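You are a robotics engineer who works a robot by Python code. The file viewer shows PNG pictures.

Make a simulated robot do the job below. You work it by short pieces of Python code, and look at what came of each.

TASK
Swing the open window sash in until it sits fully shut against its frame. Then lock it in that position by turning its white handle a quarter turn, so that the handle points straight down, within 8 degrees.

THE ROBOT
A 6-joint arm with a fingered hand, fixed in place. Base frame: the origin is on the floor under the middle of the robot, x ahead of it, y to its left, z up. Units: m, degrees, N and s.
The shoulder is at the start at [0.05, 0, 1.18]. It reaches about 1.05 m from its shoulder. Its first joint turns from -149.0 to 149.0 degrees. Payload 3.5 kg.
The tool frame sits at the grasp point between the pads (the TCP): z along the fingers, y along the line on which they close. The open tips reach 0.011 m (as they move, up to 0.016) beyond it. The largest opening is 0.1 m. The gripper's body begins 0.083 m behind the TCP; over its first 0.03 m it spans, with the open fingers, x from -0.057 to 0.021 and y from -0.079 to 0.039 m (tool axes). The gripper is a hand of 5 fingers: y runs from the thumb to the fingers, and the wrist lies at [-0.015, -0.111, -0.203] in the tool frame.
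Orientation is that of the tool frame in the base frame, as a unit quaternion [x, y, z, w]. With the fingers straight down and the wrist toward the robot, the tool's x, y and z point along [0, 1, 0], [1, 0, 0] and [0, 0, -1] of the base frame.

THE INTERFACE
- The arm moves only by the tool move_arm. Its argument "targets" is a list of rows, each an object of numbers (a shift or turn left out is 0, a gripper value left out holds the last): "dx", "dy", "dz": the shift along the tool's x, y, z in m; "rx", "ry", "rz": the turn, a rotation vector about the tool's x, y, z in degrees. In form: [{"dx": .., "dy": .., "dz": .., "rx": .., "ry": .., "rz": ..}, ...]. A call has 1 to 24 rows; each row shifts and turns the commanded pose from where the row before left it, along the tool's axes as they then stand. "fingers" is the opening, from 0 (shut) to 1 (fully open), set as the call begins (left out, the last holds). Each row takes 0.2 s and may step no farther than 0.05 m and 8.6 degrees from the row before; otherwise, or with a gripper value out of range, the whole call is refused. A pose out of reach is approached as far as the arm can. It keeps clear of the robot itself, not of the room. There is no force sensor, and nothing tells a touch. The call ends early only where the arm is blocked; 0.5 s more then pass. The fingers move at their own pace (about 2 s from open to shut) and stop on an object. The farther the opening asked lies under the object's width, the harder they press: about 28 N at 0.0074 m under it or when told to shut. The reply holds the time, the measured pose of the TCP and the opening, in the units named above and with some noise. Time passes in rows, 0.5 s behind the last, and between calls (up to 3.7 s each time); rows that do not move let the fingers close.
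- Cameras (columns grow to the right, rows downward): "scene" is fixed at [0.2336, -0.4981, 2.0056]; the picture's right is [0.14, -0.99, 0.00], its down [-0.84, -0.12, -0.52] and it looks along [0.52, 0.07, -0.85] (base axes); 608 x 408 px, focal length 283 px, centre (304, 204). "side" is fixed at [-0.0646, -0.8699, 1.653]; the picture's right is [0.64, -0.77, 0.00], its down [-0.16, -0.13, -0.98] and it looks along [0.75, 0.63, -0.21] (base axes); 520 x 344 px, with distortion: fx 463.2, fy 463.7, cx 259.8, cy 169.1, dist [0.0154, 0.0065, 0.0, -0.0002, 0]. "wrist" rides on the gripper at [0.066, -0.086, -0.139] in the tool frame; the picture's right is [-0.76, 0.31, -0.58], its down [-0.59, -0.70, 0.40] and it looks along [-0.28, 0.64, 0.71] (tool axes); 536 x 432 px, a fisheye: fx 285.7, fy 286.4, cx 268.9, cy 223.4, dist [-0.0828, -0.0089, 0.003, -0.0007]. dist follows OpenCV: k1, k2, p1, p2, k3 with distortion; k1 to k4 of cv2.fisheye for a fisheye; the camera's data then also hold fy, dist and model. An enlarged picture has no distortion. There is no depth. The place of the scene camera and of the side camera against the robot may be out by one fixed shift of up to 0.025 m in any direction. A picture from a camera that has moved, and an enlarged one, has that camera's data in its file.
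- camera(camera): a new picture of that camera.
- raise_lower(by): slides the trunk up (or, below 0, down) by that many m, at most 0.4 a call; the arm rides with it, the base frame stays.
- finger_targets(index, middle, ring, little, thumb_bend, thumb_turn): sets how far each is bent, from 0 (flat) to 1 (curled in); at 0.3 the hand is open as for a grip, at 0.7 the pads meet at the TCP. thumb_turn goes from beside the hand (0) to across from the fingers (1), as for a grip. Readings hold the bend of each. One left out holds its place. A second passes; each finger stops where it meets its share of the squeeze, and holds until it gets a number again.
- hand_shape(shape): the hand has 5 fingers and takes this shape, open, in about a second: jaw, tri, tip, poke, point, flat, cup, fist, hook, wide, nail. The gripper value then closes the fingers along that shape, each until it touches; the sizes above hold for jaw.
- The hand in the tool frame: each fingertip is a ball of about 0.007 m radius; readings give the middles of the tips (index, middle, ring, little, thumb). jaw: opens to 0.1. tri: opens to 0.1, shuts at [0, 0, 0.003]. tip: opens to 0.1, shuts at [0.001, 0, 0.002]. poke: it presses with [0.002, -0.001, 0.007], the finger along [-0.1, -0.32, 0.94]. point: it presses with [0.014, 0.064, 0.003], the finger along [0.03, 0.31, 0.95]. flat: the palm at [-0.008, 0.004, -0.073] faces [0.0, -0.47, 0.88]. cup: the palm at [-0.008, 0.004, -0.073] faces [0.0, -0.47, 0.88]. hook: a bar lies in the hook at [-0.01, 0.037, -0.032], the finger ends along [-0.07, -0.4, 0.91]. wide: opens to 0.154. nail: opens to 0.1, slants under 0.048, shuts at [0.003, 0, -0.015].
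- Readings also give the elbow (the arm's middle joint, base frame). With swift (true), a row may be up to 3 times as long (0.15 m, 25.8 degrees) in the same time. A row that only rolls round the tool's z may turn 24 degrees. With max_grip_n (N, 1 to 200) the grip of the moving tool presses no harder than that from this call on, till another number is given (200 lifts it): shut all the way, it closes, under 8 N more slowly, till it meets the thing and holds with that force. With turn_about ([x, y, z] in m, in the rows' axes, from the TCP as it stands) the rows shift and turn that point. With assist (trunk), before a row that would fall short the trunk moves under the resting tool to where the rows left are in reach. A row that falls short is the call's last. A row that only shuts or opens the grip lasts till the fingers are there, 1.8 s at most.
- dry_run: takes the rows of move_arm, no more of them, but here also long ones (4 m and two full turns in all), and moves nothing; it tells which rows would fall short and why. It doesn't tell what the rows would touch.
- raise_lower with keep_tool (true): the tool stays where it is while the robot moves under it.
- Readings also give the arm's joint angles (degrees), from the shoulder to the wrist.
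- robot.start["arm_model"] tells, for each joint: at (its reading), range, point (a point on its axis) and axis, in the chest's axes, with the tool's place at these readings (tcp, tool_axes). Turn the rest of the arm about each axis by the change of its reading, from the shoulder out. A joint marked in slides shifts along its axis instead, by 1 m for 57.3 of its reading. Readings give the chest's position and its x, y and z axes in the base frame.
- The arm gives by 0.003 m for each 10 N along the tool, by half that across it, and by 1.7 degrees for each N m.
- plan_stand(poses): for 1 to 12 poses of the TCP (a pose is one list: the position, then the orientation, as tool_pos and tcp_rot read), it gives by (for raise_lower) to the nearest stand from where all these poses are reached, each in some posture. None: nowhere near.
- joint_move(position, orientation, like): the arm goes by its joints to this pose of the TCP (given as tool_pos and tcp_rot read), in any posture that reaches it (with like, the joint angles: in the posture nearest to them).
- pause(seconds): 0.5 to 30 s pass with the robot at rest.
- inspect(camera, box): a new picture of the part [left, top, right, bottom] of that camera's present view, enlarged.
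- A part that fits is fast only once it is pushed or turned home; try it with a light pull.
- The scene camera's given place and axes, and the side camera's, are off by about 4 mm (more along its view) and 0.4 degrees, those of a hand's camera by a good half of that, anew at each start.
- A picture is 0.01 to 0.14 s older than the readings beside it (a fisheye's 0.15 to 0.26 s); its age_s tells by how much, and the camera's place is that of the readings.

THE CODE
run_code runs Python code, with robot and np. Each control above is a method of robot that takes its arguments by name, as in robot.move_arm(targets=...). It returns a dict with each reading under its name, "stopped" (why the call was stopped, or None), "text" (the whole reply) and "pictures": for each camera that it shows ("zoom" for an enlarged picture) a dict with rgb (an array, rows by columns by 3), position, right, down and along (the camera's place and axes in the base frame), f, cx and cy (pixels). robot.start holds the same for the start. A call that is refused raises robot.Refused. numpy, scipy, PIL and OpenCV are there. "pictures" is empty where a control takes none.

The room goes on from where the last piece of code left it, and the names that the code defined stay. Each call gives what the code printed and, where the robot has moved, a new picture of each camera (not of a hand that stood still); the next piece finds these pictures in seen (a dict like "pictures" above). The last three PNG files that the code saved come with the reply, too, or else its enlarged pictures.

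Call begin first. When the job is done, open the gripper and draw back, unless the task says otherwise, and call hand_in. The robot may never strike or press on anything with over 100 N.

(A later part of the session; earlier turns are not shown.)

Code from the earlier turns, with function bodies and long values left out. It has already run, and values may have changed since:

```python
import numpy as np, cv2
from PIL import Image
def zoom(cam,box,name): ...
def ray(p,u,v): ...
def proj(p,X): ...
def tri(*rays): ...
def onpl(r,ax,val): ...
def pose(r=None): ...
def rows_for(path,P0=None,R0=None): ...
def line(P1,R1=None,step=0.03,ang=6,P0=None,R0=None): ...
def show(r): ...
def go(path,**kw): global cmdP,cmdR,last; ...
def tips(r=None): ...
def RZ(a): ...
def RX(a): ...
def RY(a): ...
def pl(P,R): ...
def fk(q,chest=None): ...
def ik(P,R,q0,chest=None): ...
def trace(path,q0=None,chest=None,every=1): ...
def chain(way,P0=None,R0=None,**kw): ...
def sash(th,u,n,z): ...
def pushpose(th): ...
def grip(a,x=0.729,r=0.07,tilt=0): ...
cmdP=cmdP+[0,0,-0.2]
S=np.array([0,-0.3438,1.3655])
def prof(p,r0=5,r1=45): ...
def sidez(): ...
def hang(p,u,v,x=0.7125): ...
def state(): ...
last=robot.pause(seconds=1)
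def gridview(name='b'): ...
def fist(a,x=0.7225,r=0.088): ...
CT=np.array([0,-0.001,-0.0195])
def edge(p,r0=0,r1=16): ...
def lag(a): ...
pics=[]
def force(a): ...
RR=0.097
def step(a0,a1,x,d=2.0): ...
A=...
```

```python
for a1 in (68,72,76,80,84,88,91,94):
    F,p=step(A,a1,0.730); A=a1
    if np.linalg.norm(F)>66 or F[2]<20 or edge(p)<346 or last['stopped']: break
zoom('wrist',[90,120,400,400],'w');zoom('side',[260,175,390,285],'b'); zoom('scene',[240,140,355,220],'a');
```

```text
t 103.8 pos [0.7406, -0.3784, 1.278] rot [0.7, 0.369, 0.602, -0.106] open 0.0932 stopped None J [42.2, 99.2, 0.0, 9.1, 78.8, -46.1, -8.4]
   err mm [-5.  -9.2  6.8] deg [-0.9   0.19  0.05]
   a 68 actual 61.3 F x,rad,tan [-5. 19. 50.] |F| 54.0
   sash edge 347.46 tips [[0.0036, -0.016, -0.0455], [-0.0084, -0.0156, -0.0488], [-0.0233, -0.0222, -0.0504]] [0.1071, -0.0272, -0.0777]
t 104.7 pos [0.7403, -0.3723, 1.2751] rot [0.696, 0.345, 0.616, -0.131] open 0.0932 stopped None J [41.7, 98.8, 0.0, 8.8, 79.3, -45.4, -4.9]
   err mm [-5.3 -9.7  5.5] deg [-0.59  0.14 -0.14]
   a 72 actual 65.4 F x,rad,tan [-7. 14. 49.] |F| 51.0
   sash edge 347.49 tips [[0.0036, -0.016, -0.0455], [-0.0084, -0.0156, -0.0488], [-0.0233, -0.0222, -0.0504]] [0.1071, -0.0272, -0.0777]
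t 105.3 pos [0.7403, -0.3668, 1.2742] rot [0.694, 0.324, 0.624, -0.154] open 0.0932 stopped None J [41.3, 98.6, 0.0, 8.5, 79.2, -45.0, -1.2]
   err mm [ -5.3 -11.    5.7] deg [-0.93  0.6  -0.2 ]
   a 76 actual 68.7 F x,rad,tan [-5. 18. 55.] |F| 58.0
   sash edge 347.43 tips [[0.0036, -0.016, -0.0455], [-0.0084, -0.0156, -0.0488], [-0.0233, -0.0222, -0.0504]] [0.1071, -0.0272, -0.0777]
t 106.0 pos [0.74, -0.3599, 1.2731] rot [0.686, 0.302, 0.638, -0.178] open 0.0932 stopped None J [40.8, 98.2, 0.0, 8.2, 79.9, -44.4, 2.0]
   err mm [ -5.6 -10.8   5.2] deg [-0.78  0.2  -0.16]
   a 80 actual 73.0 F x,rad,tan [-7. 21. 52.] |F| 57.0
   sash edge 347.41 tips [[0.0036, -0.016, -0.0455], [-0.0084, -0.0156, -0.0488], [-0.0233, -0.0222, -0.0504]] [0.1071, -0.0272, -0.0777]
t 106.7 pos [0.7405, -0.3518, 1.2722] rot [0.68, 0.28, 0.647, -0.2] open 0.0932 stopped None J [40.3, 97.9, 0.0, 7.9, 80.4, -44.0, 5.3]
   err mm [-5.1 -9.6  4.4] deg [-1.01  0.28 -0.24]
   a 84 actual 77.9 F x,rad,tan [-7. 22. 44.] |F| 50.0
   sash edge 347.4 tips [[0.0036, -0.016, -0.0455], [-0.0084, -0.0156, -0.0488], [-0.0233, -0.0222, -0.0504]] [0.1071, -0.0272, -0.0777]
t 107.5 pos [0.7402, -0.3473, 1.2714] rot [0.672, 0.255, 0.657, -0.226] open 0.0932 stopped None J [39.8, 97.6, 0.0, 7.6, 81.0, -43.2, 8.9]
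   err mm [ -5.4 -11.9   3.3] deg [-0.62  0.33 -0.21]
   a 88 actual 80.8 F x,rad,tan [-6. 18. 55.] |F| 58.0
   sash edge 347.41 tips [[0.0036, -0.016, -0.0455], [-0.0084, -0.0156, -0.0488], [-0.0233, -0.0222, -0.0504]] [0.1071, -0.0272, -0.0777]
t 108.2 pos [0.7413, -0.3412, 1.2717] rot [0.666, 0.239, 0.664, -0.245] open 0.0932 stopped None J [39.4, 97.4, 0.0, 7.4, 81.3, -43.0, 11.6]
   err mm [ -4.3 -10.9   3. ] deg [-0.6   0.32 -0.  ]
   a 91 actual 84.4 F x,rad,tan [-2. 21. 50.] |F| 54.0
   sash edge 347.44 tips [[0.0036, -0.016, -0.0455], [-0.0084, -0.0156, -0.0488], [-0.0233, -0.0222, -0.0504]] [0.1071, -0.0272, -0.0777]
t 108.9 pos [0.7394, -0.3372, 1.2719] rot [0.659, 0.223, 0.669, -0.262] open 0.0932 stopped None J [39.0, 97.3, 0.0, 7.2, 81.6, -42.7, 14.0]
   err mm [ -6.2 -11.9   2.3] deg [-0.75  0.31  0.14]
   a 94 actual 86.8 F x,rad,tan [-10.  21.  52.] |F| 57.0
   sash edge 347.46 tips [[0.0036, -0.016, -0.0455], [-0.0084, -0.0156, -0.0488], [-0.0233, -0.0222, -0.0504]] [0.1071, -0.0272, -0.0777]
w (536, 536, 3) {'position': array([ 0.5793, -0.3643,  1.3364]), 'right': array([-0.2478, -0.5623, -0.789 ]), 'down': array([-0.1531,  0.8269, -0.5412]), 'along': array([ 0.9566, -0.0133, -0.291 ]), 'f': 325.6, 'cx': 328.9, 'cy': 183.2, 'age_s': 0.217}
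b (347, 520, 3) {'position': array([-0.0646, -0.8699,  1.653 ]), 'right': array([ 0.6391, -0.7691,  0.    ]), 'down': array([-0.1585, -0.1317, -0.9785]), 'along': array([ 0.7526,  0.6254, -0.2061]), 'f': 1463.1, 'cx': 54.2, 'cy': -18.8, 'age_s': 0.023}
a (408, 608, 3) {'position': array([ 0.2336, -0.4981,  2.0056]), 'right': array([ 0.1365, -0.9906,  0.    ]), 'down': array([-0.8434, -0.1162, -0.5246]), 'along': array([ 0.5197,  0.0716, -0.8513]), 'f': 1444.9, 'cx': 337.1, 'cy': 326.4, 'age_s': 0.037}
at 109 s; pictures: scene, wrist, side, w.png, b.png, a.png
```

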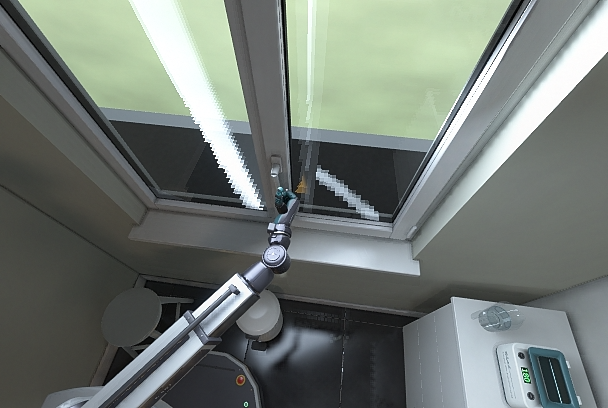

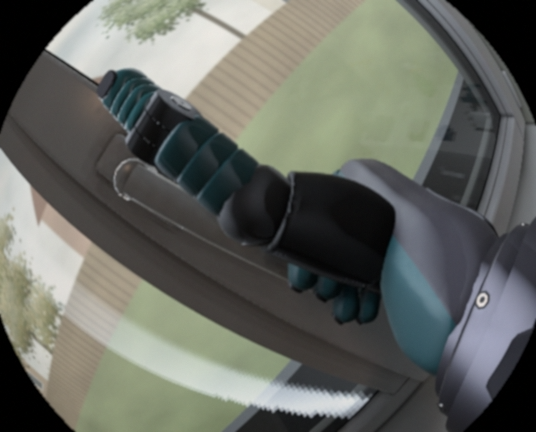

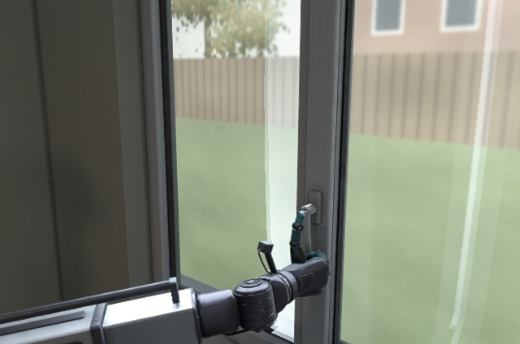

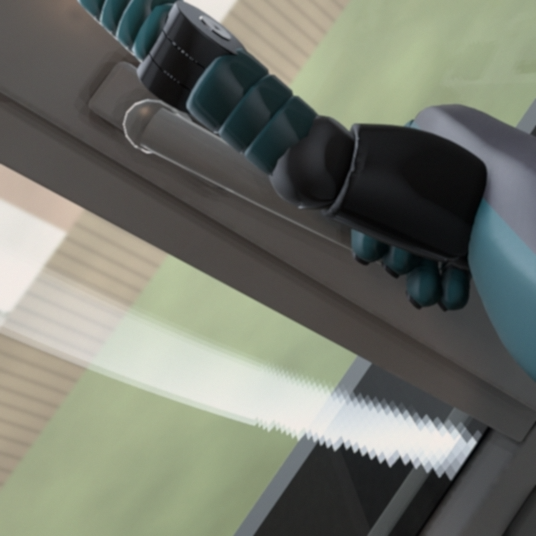

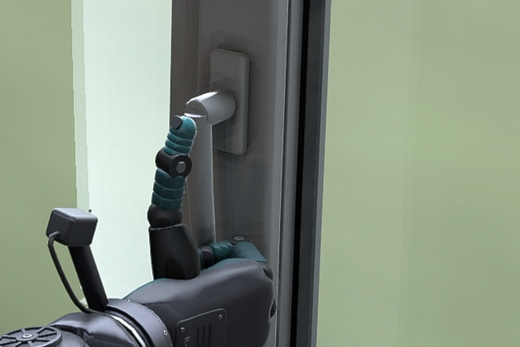

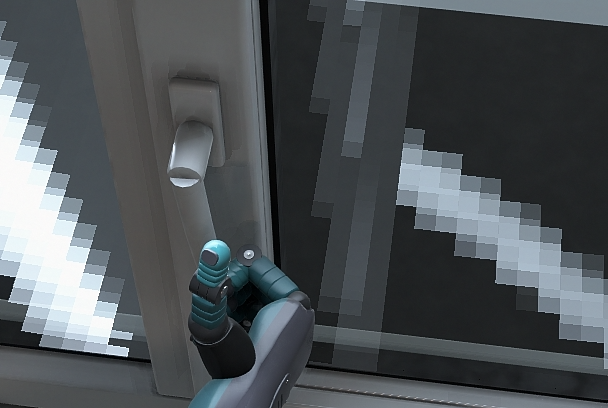

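```python
for a1 in (96,98):
    F,p=step(A,a1,0.730); A=a1
    if np.linalg.norm(F)>66 or last['stopped']: break
go([fist(a,x,RR) for a,x in ((95,0.729),(92,0.727),(88,0.725),(84,0.723),(80,0.721),(75,0.718))])
go(line(cmdP+[-0.08,-0.02,0],step=0.015))
path=line([0.60,-0.25,1.15],step=0.025); d=robot.dry_run(targets=rows_for(path))['text']; print(d)
path=line([0.62,-0.50,1.22],step=0.025); d=robot.dry_run(targets=rows_for(path))['text']; print(d)
zoom('wrist',[60,100,400,400],'w');zoom('side',[260,175,390,285],'b'); zoom('scene',[240,140,355,220],'a');
```

```text
t 109.4 pos [0.7406, -0.3341, 1.2715] rot [0.655, 0.212, 0.673, -0.272] open 0.0932 stopped None J [38.7, 97.2, 0.0, 7.0, 81.8, -42.2, 15.9]
   err mm [ -5.  -12.1   1.2] deg [-0.93  0.29  0.06]
   a 96 actual 88.8 F x,rad,tan [-4. 16. 55.] |F| 57.0
   sash edge 347.47 tips [[0.0036, -0.016, -0.0455], [-0.0084, -0.0156, -0.0488], [-0.0233, -0.0222, -0.0504]] [0.1071, -0.0272, -0.0777]
t 109.9 pos [0.7411, -0.332, 1.2718] rot [0.649, 0.199, 0.677, -0.283] open 0.0932 stopped None J [38.4, 97.2, 0.0, 6.8, 81.8, -41.8, 17.8]
   err mm [ -4.5 -13.4   0.7] deg [-0.82  0.2  -0.03]
   a 98 actual 90.1 F x,rad,tan [ 1. 17. 62.] |F| 64.0
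   sash edge 347.47 tips [[0.0036, -0.016, -0.0455], [-0.0084, -0.0156, -0.0488], [-0.0233, -0.0222, -0.0504]] [0.1071, -0.0272, -0.0777]
t 111.6 pos [0.735, -0.3571, 1.2686] rot [0.69, 0.327, 0.627, -0.154] open 0.0932 stopped None J [41.4, 98.1, 0.0, 7.9, 80.6, -45.2, -2.6]
   err mm [ 1.4  0.4 -0.2] deg [0.04 0.02 0.12]
t 113.4 pos [0.6541, -0.3753, 1.2676] rot [0.689, 0.327, 0.628, -0.154] open 0.0932 stopped None J [48.3, 98.6, 0.0, 5.4, 82.2, -52.0, -3.3]
   err mm [ 0.5  2.2 -1.2] deg [ 0.09 -0.13  0.14]
would fall short: row 6, 7, 8 (row 6: joint 3 at its end (1 is at the shoulder); short by 0.013 m and 0.0 degrees; the last pose is in reach with the trunk moved by -0.25 m; with assist the robot looks for a place from which the rows are in reach)
fingertips at the last pose, as now bent (base frame): [[0.556, -0.265, 1.158], [0.553, -0.271, 1.147], [0.548, -0.271, 1.132], [0.545, -0.279, 1.124], [0.523, -0.251, 1.261]]
every row is in reach
fingertips at the last pose, as now bent (base frame): [[0.577, -0.515, 1.228], [0.573, -0.52, 1.217], [0.569, -0.52, 1.202], [0.566, -0.528, 1.194], [0.544, -0.5, 1.331]]
w (536, 536, 3) {'position': array([ 0.4925, -0.3837,  1.3382]), 'right': array([-0.2409, -0.7805, -0.5768]), 'down': array([-0.1463,  0.6167, -0.7734]), 'along': array([ 0.9595, -0.1019, -0.2628]), 'f': 265.8, 'cx': 367.0, 'cy': 201.1, 'age_s': 0.201}
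b (347, 520, 3) {'position': array([-0.0646, -0.8699,  1.653 ]), 'right': array([ 0.6391, -0.7691,  0.    ]), 'down': array([-0.1585, -0.1317, -0.9785]), 'along': array([ 0.7526,  0.6254, -0.2061]), 'f': 1463.1, 'cx': 54.2, 'cy': -18.8, 'age_s': 0.039}
a (408, 608, 3) {'position': array([ 0.2336, -0.4981,  2.0056]), 'right': array([ 0.1365, -0.9906,  0.    ]), 'down': array([-0.8434, -0.1162, -0.5246]), 'along': array([ 0.5197,  0.0716, -0.8513]), 'f': 1444.9, 'cx': 337.1, 'cy': 326.4, 'age_s': 0.021}
at 113 s; pictures: scene, wrist, side, w.png, b.png, a.png
```

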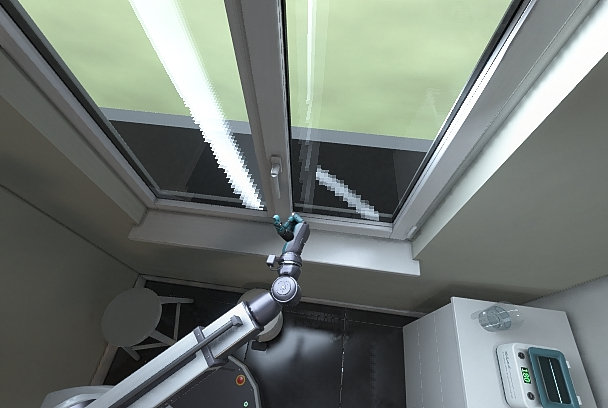

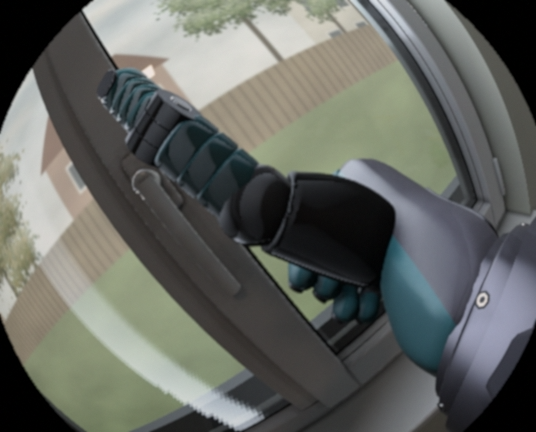

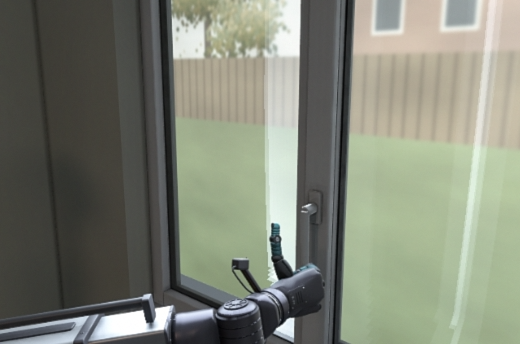

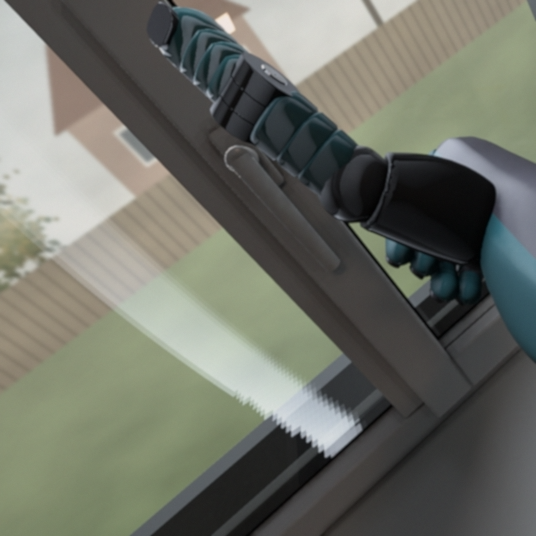

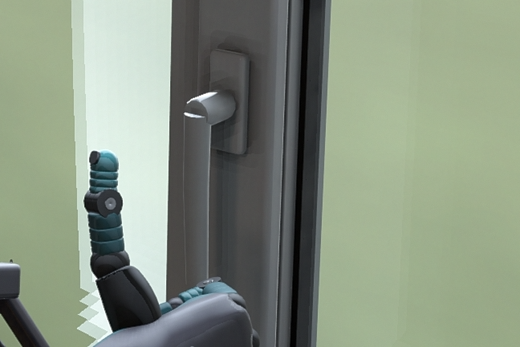

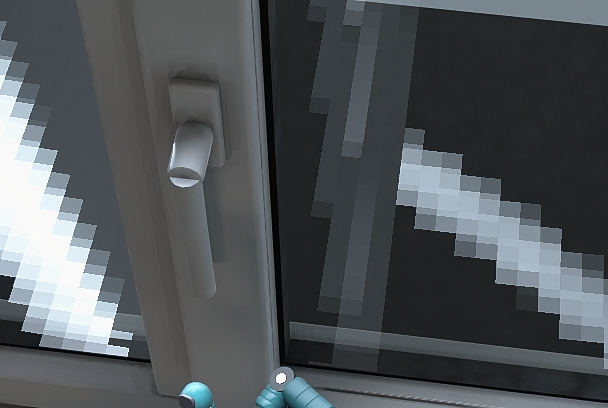

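```python
path=line([0.56,-0.42,1.22],step=0.025); d=robot.dry_run(targets=rows_for(path))['text']; print(d)
if 'would fall short' not in d: go(path)
last=robot.hand_shape(shape='jaw'); last=robot.pause(seconds=3); show(last); print(tips().round(3))
state()
b=zoom('side',[275,185,365,275],'b'); a=zoom('scene',[250,148,310,208],'a'); zoom('scene',[220,150,440,290],'c')
for n,z in (('a',a),('b',b)):
    im=z['rgb'].astype(float); im=np.clip((im-30)*2.0,0,255).astype(np.uint8); im=cv2.resize(im,None,fx=2,fy=2,interpolation=cv2.INTER_CUBIC)
    for ang,col in ((90,(0,255,0)),(82,(255,0,0)),(98,(255,0,0))):
        X=np.array([0.7129,-0.3468,1.3667])+RX(ang).apply([0,-0.121,0]); uv=proj(z,X)*2; cv2.circle(im,(int(uv[0]),int(uv[1])),4,col,-1)
    Image.fromarray(im).save(n+'.png')
```

```text
every row is in reach
fingertips at the last pose, as now bent (base frame): [[0.516, -0.435, 1.228], [0.513, -0.441, 1.216], [0.508, -0.44, 1.202], [0.505, -0.448, 1.194], [0.484, -0.421, 1.331]]
t 114.9 pos [0.561, -0.4195, 1.22] rot [0.689, 0.326, 0.628, -0.154] open 0.0932 stopped None J [58.6, 93.9, 0.0, 3.9, 87.1, -61.7, -10.0]
   err mm [1.  0.5 0. ] deg [ 0.16 -0.11  0.07]
t 118.8 pos [0.5612, -0.4194, 1.2195] rot [0.689, 0.327, 0.628, -0.154] open 0.0991 stopped None J [58.6, 93.9, 0.0, 3.9, 87.1, -61.8, -10.1]
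[[ 0.598 -0.459  1.237]
 [ 0.6   -0.462  1.219]
 [ 0.599 -0.468  1.204]
 [ 0.58  -0.482  1.19 ]
 [ 0.527 -0.375  1.208]]
   sash edge 347.47 tips [[0.0065, 0.0563, 0.0003], [-0.011, 0.056, 0.003], [-0.0276, 0.0573, 0.0008]] [0.0, -0.0574, 0.0036]
b (347, 520, 3) {'position': array([-0.0646, -0.8699,  1.653 ]), 'right': array([ 0.6391, -0.7691,  0.    ]), 'down': array([-0.1585, -0.1317, -0.9785]), 'along': array([ 0.7526,  0.6254, -0.2061]), 'f': 1788.6, 'cx': 27.7, 'cy': -61.6, 'age_s': 0.043}
a (408, 608, 3) {'position': array([ 0.2336, -0.4981,  2.0056]), 'right': array([ 0.1365, -0.9906,  0.    ]), 'down': array([-0.8434, -0.1162, -0.5246]), 'along': array([ 0.5197,  0.0716, -0.8513]), 'f': 1926.6, 'cx': 467.2, 'cy': 380.8, 'age_s': 0.024}
c (408, 608, 3) {'position': array([ 0.2336, -0.4981,  2.0056]), 'right': array([ 0.1365, -0.9906,  0.    ]), 'down': array([-0.8434, -0.1162, -0.5246]), 'along': array([ 0.5197,  0.0716, -0.8513]), 'f': 783.0, 'cx': 232.1, 'cy': 159.8, 'age_s': 0.024}
at 119 s; pictures: scene, wrist, side, c.png, a.png, b.png
```

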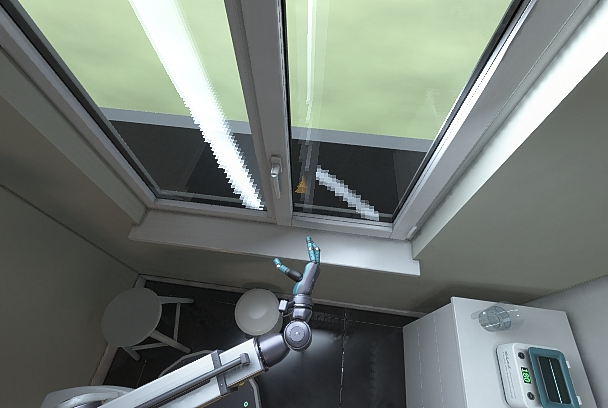

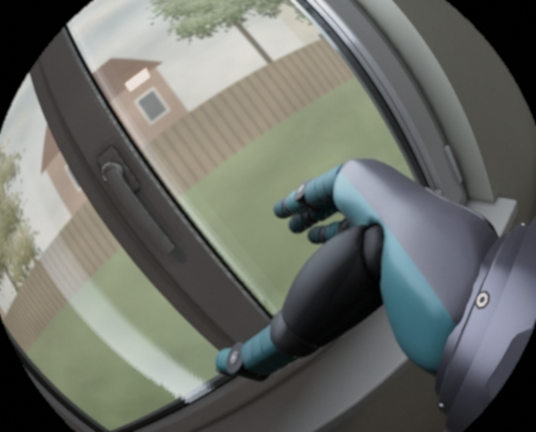

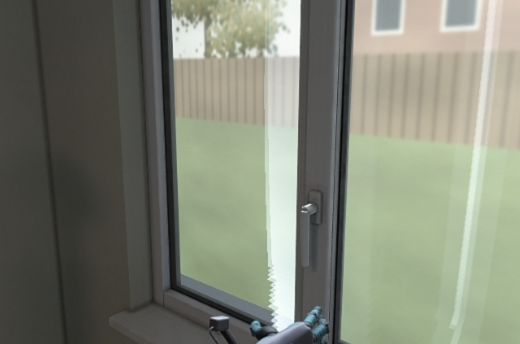

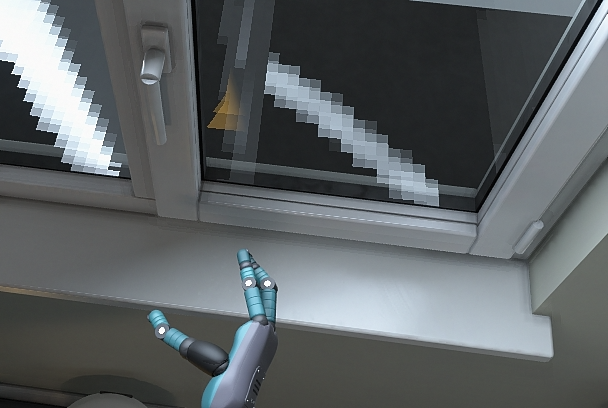

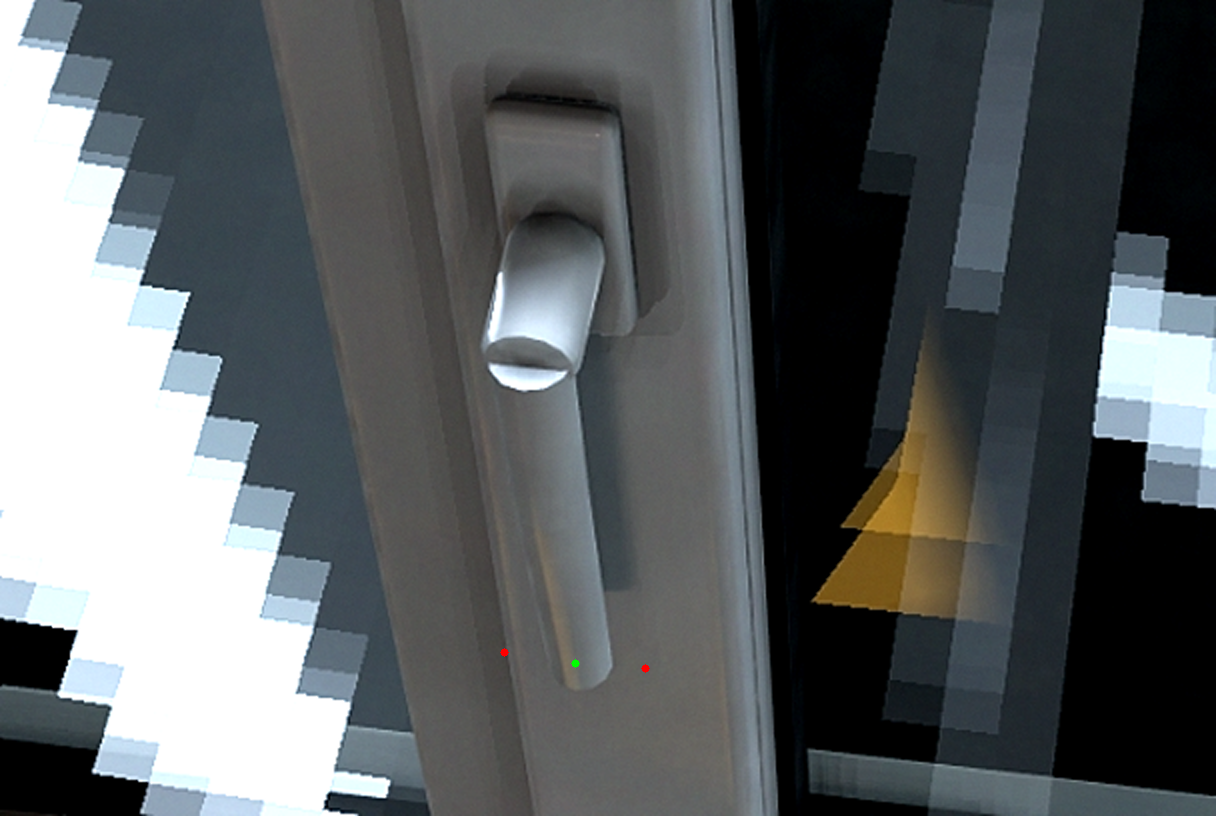

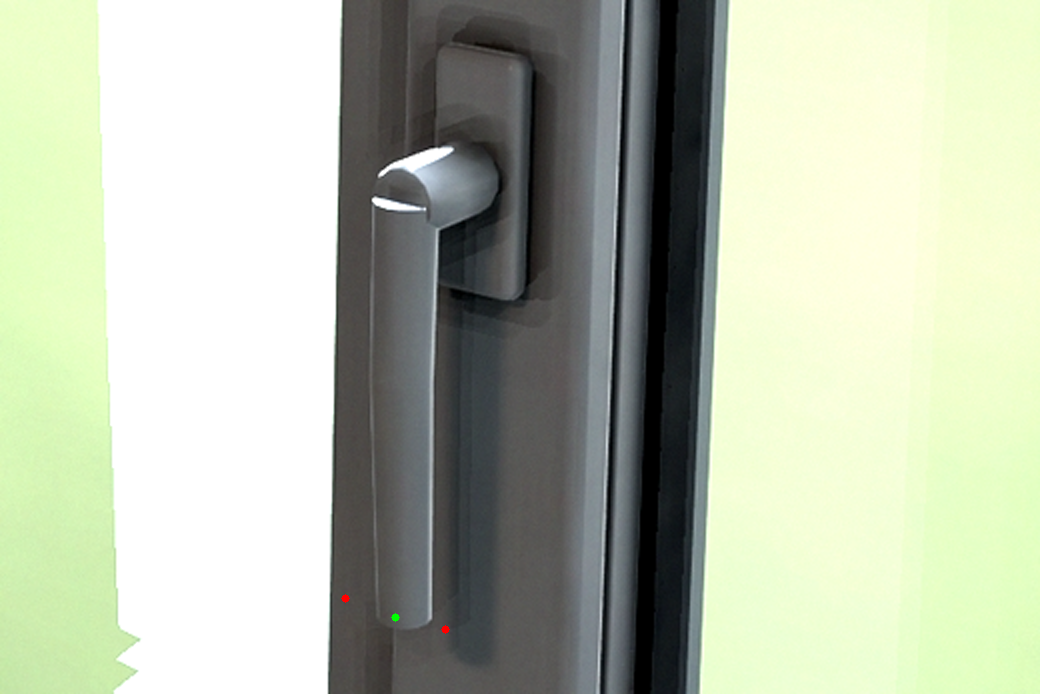

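Request:
hand_in()

```text
Handed in.
```

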